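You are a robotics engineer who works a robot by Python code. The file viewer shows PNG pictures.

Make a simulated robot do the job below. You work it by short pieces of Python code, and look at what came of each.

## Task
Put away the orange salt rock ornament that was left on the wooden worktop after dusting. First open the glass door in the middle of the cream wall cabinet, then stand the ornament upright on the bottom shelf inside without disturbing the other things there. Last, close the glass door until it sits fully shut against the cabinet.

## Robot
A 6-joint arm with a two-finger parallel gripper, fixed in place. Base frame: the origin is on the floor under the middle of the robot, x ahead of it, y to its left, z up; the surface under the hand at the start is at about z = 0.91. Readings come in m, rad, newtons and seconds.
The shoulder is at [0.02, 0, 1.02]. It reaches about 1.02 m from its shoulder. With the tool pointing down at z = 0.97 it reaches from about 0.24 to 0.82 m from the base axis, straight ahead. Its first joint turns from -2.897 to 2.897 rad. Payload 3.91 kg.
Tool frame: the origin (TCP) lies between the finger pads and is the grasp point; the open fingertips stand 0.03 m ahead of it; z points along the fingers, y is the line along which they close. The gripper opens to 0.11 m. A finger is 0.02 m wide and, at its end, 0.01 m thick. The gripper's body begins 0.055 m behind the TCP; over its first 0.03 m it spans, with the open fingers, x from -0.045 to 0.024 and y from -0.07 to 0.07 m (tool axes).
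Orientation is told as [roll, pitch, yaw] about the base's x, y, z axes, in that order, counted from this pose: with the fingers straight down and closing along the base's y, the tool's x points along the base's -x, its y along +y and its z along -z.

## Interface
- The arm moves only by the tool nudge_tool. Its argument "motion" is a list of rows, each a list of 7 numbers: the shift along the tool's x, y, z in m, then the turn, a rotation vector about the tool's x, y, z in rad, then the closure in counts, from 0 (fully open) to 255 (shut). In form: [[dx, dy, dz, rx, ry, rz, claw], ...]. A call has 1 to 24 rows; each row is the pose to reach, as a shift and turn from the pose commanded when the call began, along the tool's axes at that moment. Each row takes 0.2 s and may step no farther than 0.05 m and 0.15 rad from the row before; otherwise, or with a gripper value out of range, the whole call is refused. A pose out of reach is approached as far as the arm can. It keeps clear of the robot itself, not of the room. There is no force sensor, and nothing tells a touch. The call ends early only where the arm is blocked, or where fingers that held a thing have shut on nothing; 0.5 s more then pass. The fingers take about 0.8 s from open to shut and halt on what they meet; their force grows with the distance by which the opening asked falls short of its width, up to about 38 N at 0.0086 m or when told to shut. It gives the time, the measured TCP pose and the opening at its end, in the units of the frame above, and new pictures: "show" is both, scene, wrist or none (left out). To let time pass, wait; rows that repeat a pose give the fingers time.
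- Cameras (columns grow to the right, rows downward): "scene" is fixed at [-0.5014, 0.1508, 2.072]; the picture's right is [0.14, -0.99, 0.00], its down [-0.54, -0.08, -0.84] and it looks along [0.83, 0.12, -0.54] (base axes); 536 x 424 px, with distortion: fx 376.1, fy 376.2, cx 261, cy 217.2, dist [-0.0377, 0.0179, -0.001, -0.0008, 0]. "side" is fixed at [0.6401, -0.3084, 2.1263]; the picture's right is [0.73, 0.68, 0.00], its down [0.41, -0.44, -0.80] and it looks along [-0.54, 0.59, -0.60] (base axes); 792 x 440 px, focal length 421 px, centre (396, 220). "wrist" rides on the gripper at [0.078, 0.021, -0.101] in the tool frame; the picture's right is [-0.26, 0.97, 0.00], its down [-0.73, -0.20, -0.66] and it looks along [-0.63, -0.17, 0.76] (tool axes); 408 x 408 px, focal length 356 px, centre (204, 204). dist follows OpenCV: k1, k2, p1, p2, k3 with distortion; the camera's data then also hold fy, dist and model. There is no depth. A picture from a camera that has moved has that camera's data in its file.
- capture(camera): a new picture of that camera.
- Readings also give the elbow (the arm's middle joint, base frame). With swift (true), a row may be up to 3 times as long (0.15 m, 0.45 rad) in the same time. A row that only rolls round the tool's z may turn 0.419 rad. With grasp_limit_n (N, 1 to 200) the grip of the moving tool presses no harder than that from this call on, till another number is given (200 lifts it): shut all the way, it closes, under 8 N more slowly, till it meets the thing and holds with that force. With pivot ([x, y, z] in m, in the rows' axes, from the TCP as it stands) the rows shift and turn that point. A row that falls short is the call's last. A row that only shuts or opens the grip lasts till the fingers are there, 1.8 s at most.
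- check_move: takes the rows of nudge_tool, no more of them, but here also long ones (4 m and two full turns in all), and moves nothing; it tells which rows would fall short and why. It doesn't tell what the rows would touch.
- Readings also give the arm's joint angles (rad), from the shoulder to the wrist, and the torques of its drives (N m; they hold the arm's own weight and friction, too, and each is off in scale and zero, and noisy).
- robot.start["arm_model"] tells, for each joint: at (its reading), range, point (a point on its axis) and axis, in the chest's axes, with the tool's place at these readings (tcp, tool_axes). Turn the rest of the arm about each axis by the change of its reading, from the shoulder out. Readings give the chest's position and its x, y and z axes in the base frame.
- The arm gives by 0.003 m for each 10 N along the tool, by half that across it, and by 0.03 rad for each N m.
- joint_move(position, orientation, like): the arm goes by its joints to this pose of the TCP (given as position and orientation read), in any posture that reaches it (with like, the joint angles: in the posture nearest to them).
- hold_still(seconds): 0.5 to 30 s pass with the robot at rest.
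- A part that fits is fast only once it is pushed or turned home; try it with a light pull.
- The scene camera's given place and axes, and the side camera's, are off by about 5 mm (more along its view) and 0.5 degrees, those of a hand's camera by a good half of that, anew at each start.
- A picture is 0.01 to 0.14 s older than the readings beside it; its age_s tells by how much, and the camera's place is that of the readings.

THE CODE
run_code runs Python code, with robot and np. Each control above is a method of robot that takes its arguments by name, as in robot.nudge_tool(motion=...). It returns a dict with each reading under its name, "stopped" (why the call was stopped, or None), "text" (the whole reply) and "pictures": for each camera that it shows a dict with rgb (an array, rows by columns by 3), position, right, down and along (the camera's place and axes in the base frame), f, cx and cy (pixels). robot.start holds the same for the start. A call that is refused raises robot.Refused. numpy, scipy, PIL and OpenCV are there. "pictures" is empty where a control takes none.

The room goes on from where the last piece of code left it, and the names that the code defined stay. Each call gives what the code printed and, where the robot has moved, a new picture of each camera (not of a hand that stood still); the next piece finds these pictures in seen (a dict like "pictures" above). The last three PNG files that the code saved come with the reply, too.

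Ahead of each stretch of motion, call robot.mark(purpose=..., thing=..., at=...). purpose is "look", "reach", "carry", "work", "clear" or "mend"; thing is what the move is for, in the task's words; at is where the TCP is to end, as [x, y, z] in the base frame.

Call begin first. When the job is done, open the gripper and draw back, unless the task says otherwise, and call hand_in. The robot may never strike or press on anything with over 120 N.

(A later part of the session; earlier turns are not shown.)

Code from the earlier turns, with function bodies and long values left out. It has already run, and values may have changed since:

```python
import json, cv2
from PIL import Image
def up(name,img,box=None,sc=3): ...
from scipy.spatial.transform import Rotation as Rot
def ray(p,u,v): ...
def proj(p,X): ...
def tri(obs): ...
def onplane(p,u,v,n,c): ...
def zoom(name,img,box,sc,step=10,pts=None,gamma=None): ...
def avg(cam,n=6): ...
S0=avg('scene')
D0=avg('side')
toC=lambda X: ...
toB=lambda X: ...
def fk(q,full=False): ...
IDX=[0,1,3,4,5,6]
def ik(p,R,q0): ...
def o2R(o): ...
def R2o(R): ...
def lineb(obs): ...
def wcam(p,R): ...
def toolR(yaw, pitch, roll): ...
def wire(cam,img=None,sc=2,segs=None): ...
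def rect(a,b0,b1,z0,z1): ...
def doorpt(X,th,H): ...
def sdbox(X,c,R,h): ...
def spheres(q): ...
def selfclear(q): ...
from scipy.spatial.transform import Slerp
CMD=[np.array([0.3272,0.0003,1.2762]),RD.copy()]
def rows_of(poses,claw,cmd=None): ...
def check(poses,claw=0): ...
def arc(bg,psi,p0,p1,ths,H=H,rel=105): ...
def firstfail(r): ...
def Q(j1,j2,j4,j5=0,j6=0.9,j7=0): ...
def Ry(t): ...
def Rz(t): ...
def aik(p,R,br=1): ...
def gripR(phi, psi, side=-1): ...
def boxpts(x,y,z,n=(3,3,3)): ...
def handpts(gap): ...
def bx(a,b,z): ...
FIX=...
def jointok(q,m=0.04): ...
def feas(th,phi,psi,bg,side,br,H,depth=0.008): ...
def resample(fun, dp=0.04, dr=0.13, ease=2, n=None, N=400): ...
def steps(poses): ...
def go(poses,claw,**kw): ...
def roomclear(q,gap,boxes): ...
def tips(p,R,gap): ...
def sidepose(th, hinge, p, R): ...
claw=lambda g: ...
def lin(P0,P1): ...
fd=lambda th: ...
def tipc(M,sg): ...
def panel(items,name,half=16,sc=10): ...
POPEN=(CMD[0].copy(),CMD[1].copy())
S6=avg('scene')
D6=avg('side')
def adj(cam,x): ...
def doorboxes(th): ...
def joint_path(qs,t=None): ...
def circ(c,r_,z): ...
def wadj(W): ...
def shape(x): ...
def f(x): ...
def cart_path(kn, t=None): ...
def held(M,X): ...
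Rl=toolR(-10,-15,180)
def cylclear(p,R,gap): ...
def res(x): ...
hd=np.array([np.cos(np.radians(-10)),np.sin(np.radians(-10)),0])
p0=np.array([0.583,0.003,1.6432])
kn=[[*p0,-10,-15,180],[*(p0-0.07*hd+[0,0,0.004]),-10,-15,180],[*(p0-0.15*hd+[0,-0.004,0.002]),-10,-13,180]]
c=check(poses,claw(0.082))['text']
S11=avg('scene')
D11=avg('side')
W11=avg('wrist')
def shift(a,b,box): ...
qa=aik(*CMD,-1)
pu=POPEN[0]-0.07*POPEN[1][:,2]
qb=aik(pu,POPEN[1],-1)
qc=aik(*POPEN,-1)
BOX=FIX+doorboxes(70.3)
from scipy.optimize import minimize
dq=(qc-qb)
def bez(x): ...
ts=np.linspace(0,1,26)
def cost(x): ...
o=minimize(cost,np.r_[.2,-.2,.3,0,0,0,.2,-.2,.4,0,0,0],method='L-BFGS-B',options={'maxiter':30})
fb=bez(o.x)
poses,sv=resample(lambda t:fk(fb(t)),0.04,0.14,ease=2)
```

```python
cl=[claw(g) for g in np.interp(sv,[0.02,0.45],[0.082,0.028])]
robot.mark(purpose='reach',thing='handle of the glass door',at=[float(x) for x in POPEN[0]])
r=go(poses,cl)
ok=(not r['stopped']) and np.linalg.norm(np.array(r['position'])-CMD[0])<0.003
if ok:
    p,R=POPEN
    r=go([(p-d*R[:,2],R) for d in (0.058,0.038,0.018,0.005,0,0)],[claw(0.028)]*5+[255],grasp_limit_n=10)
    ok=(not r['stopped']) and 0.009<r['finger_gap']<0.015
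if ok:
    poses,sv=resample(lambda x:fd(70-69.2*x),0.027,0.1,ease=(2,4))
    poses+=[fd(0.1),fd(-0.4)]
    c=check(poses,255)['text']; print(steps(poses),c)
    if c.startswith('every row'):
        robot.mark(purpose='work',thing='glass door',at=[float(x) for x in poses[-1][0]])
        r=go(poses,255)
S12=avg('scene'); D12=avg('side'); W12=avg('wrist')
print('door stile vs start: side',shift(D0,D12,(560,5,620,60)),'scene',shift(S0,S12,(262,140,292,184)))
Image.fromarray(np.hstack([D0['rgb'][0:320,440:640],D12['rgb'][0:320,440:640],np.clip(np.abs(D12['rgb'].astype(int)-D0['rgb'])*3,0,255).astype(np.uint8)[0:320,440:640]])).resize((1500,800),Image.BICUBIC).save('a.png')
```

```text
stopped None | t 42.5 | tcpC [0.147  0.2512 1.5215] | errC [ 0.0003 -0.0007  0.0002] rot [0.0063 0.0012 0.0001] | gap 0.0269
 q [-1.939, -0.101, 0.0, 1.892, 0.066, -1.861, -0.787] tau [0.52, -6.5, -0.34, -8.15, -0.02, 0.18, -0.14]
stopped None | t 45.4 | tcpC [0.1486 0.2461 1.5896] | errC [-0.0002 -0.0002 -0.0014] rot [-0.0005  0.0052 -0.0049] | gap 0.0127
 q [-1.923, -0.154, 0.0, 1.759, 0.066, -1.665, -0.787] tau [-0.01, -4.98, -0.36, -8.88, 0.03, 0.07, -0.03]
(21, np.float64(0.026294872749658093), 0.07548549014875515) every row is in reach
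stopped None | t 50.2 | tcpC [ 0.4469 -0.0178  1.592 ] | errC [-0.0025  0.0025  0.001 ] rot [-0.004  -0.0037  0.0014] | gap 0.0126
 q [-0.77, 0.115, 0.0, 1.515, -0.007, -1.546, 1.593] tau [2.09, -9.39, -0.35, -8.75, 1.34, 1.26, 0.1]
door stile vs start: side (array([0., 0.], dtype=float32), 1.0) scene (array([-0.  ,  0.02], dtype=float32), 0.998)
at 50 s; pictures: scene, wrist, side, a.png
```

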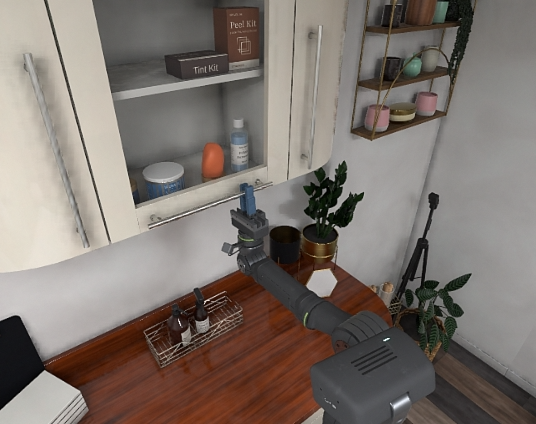

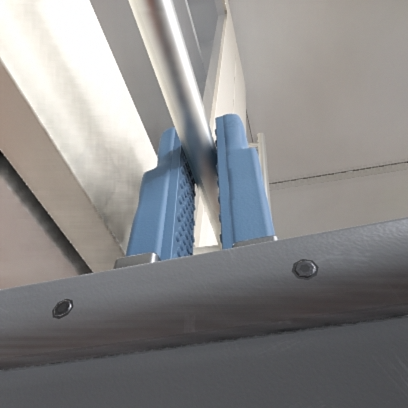

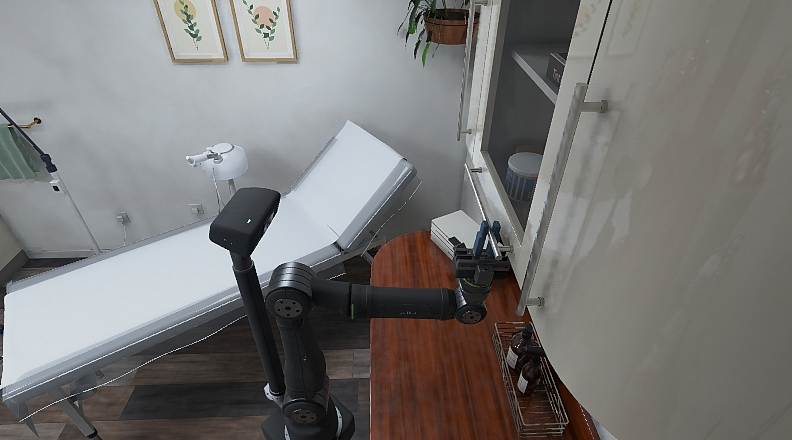

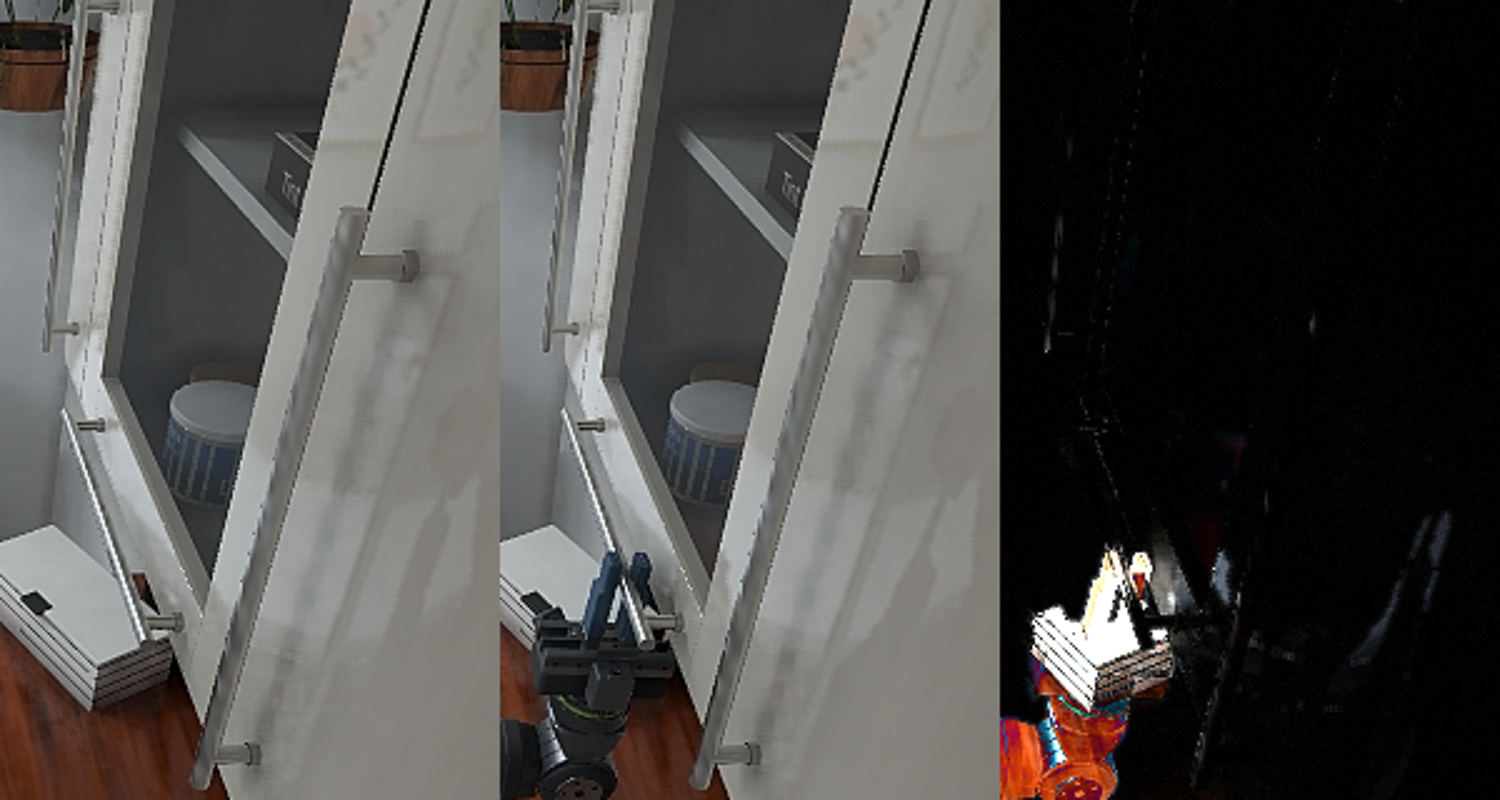

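```python
p,R=fd(0); Re=gripR(70,0,1); pe=toB([0.36,-0.015,1.475]); pm=p-0.068*R[:,2]
poses=[(p,R)]+[(p-d*R[:,2],R) for d in (0.014,0.04,0.068)]
sl=Slerp([0,1],Rot.from_matrix([R,Re])); pc=pm-0.04*R[:,2]
for t in (0.28,0.55,0.77,0.92,1.0): poses.append(((1-t)**2*pm+2*t*(1-t)*pc+t*t*pe,sl(t).as_matrix()))
cl=[claw(0.028)]*4+[claw(g) for g in (0.045,0.075,0.11,0.11,0.11)]
c=check(poses,cl)['text']; print(steps(poses),c)
if c.startswith('every row'):
    robot.mark(purpose='clear',thing='glass door',at=[float(x) for x in pe])
    r=go(poses,cl)
S13=avg('scene'); D13=avg('side')
print('door vs start: side',shift(D0,D13,(560,5,620,60)),'scene',shift(S0,S13,(262,140,292,184)))
Image.fromarray(np.hstack([np.clip(np.abs(S13['rgb'].astype(int)-S0['rgb'])*3,0,255)[:424],np.clip(np.abs(D13['rgb'].astype(int)-D0['rgb'])*3,0,255)[:424]]).astype(np.uint8)).save('a.png')
zoom('b.png',S13['rgb'],(90,90,330,290),5,20)
```

```text
(9, np.float64(0.028000000000000094), 0.07330382858376187) every row is in reach
stopped None | t 52.4 | tcpC [ 0.361  -0.0158  1.4748] | errC [ 0.001  -0.0008 -0.0002] rot [-0.001   0.0025  0.0014] | gap 0.1097
 q [-0.778, -0.162, 0.0, 2.035, -0.005, -1.522, 1.578] tau [-0.31, -4.36, -0.45, -8.17, 0.2, -0.38, -0.2]
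door vs start: side (array([0., 0.], dtype=float32), 1.0) scene (array([ 0., -0.], dtype=float32), 0.999)
at 52 s; pictures: scene, wrist, side, a.png, b.png
```

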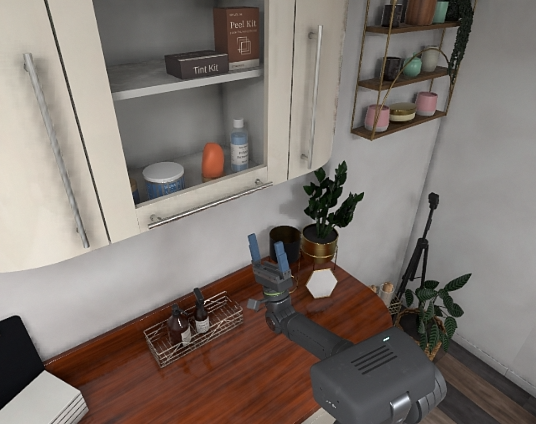

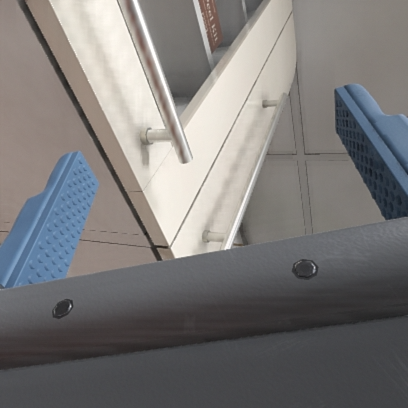

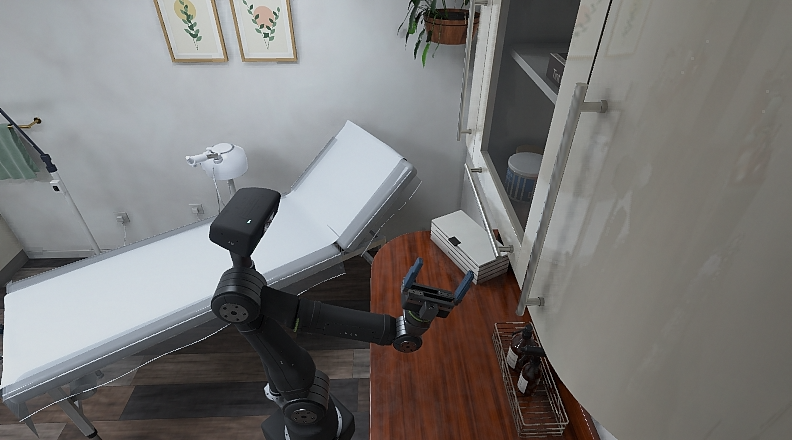

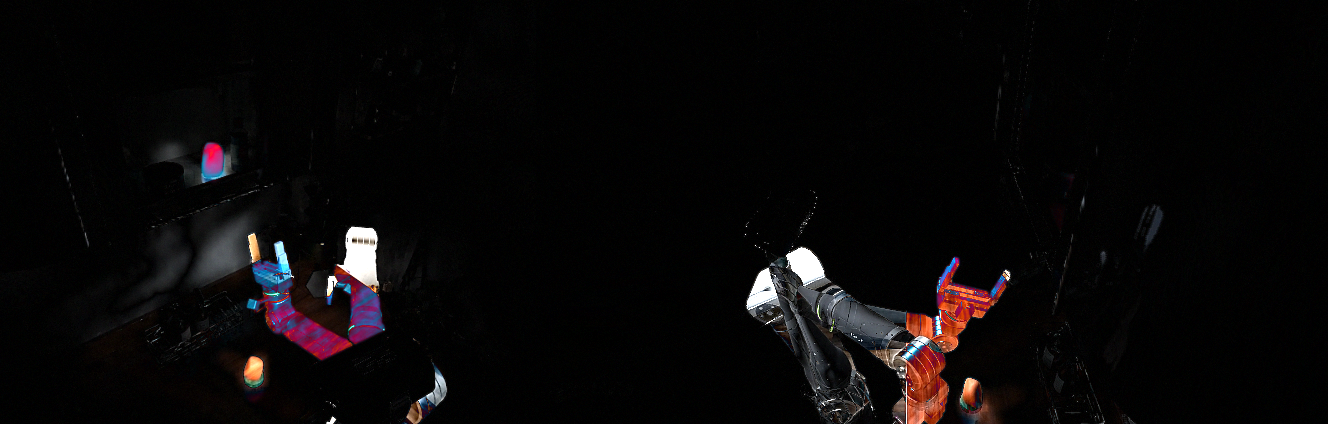

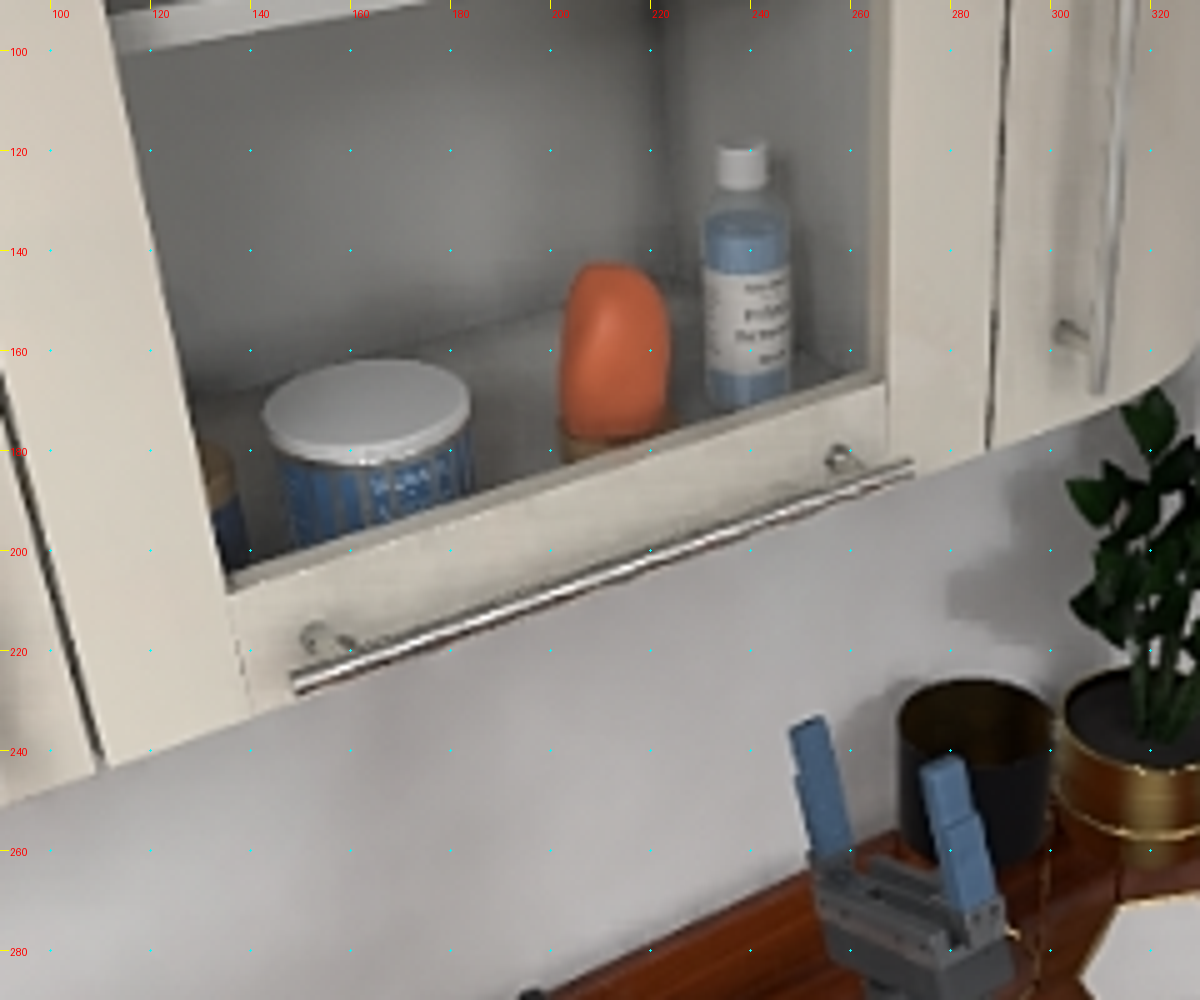

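Request:
hand_in()

```text
Handed in.
```

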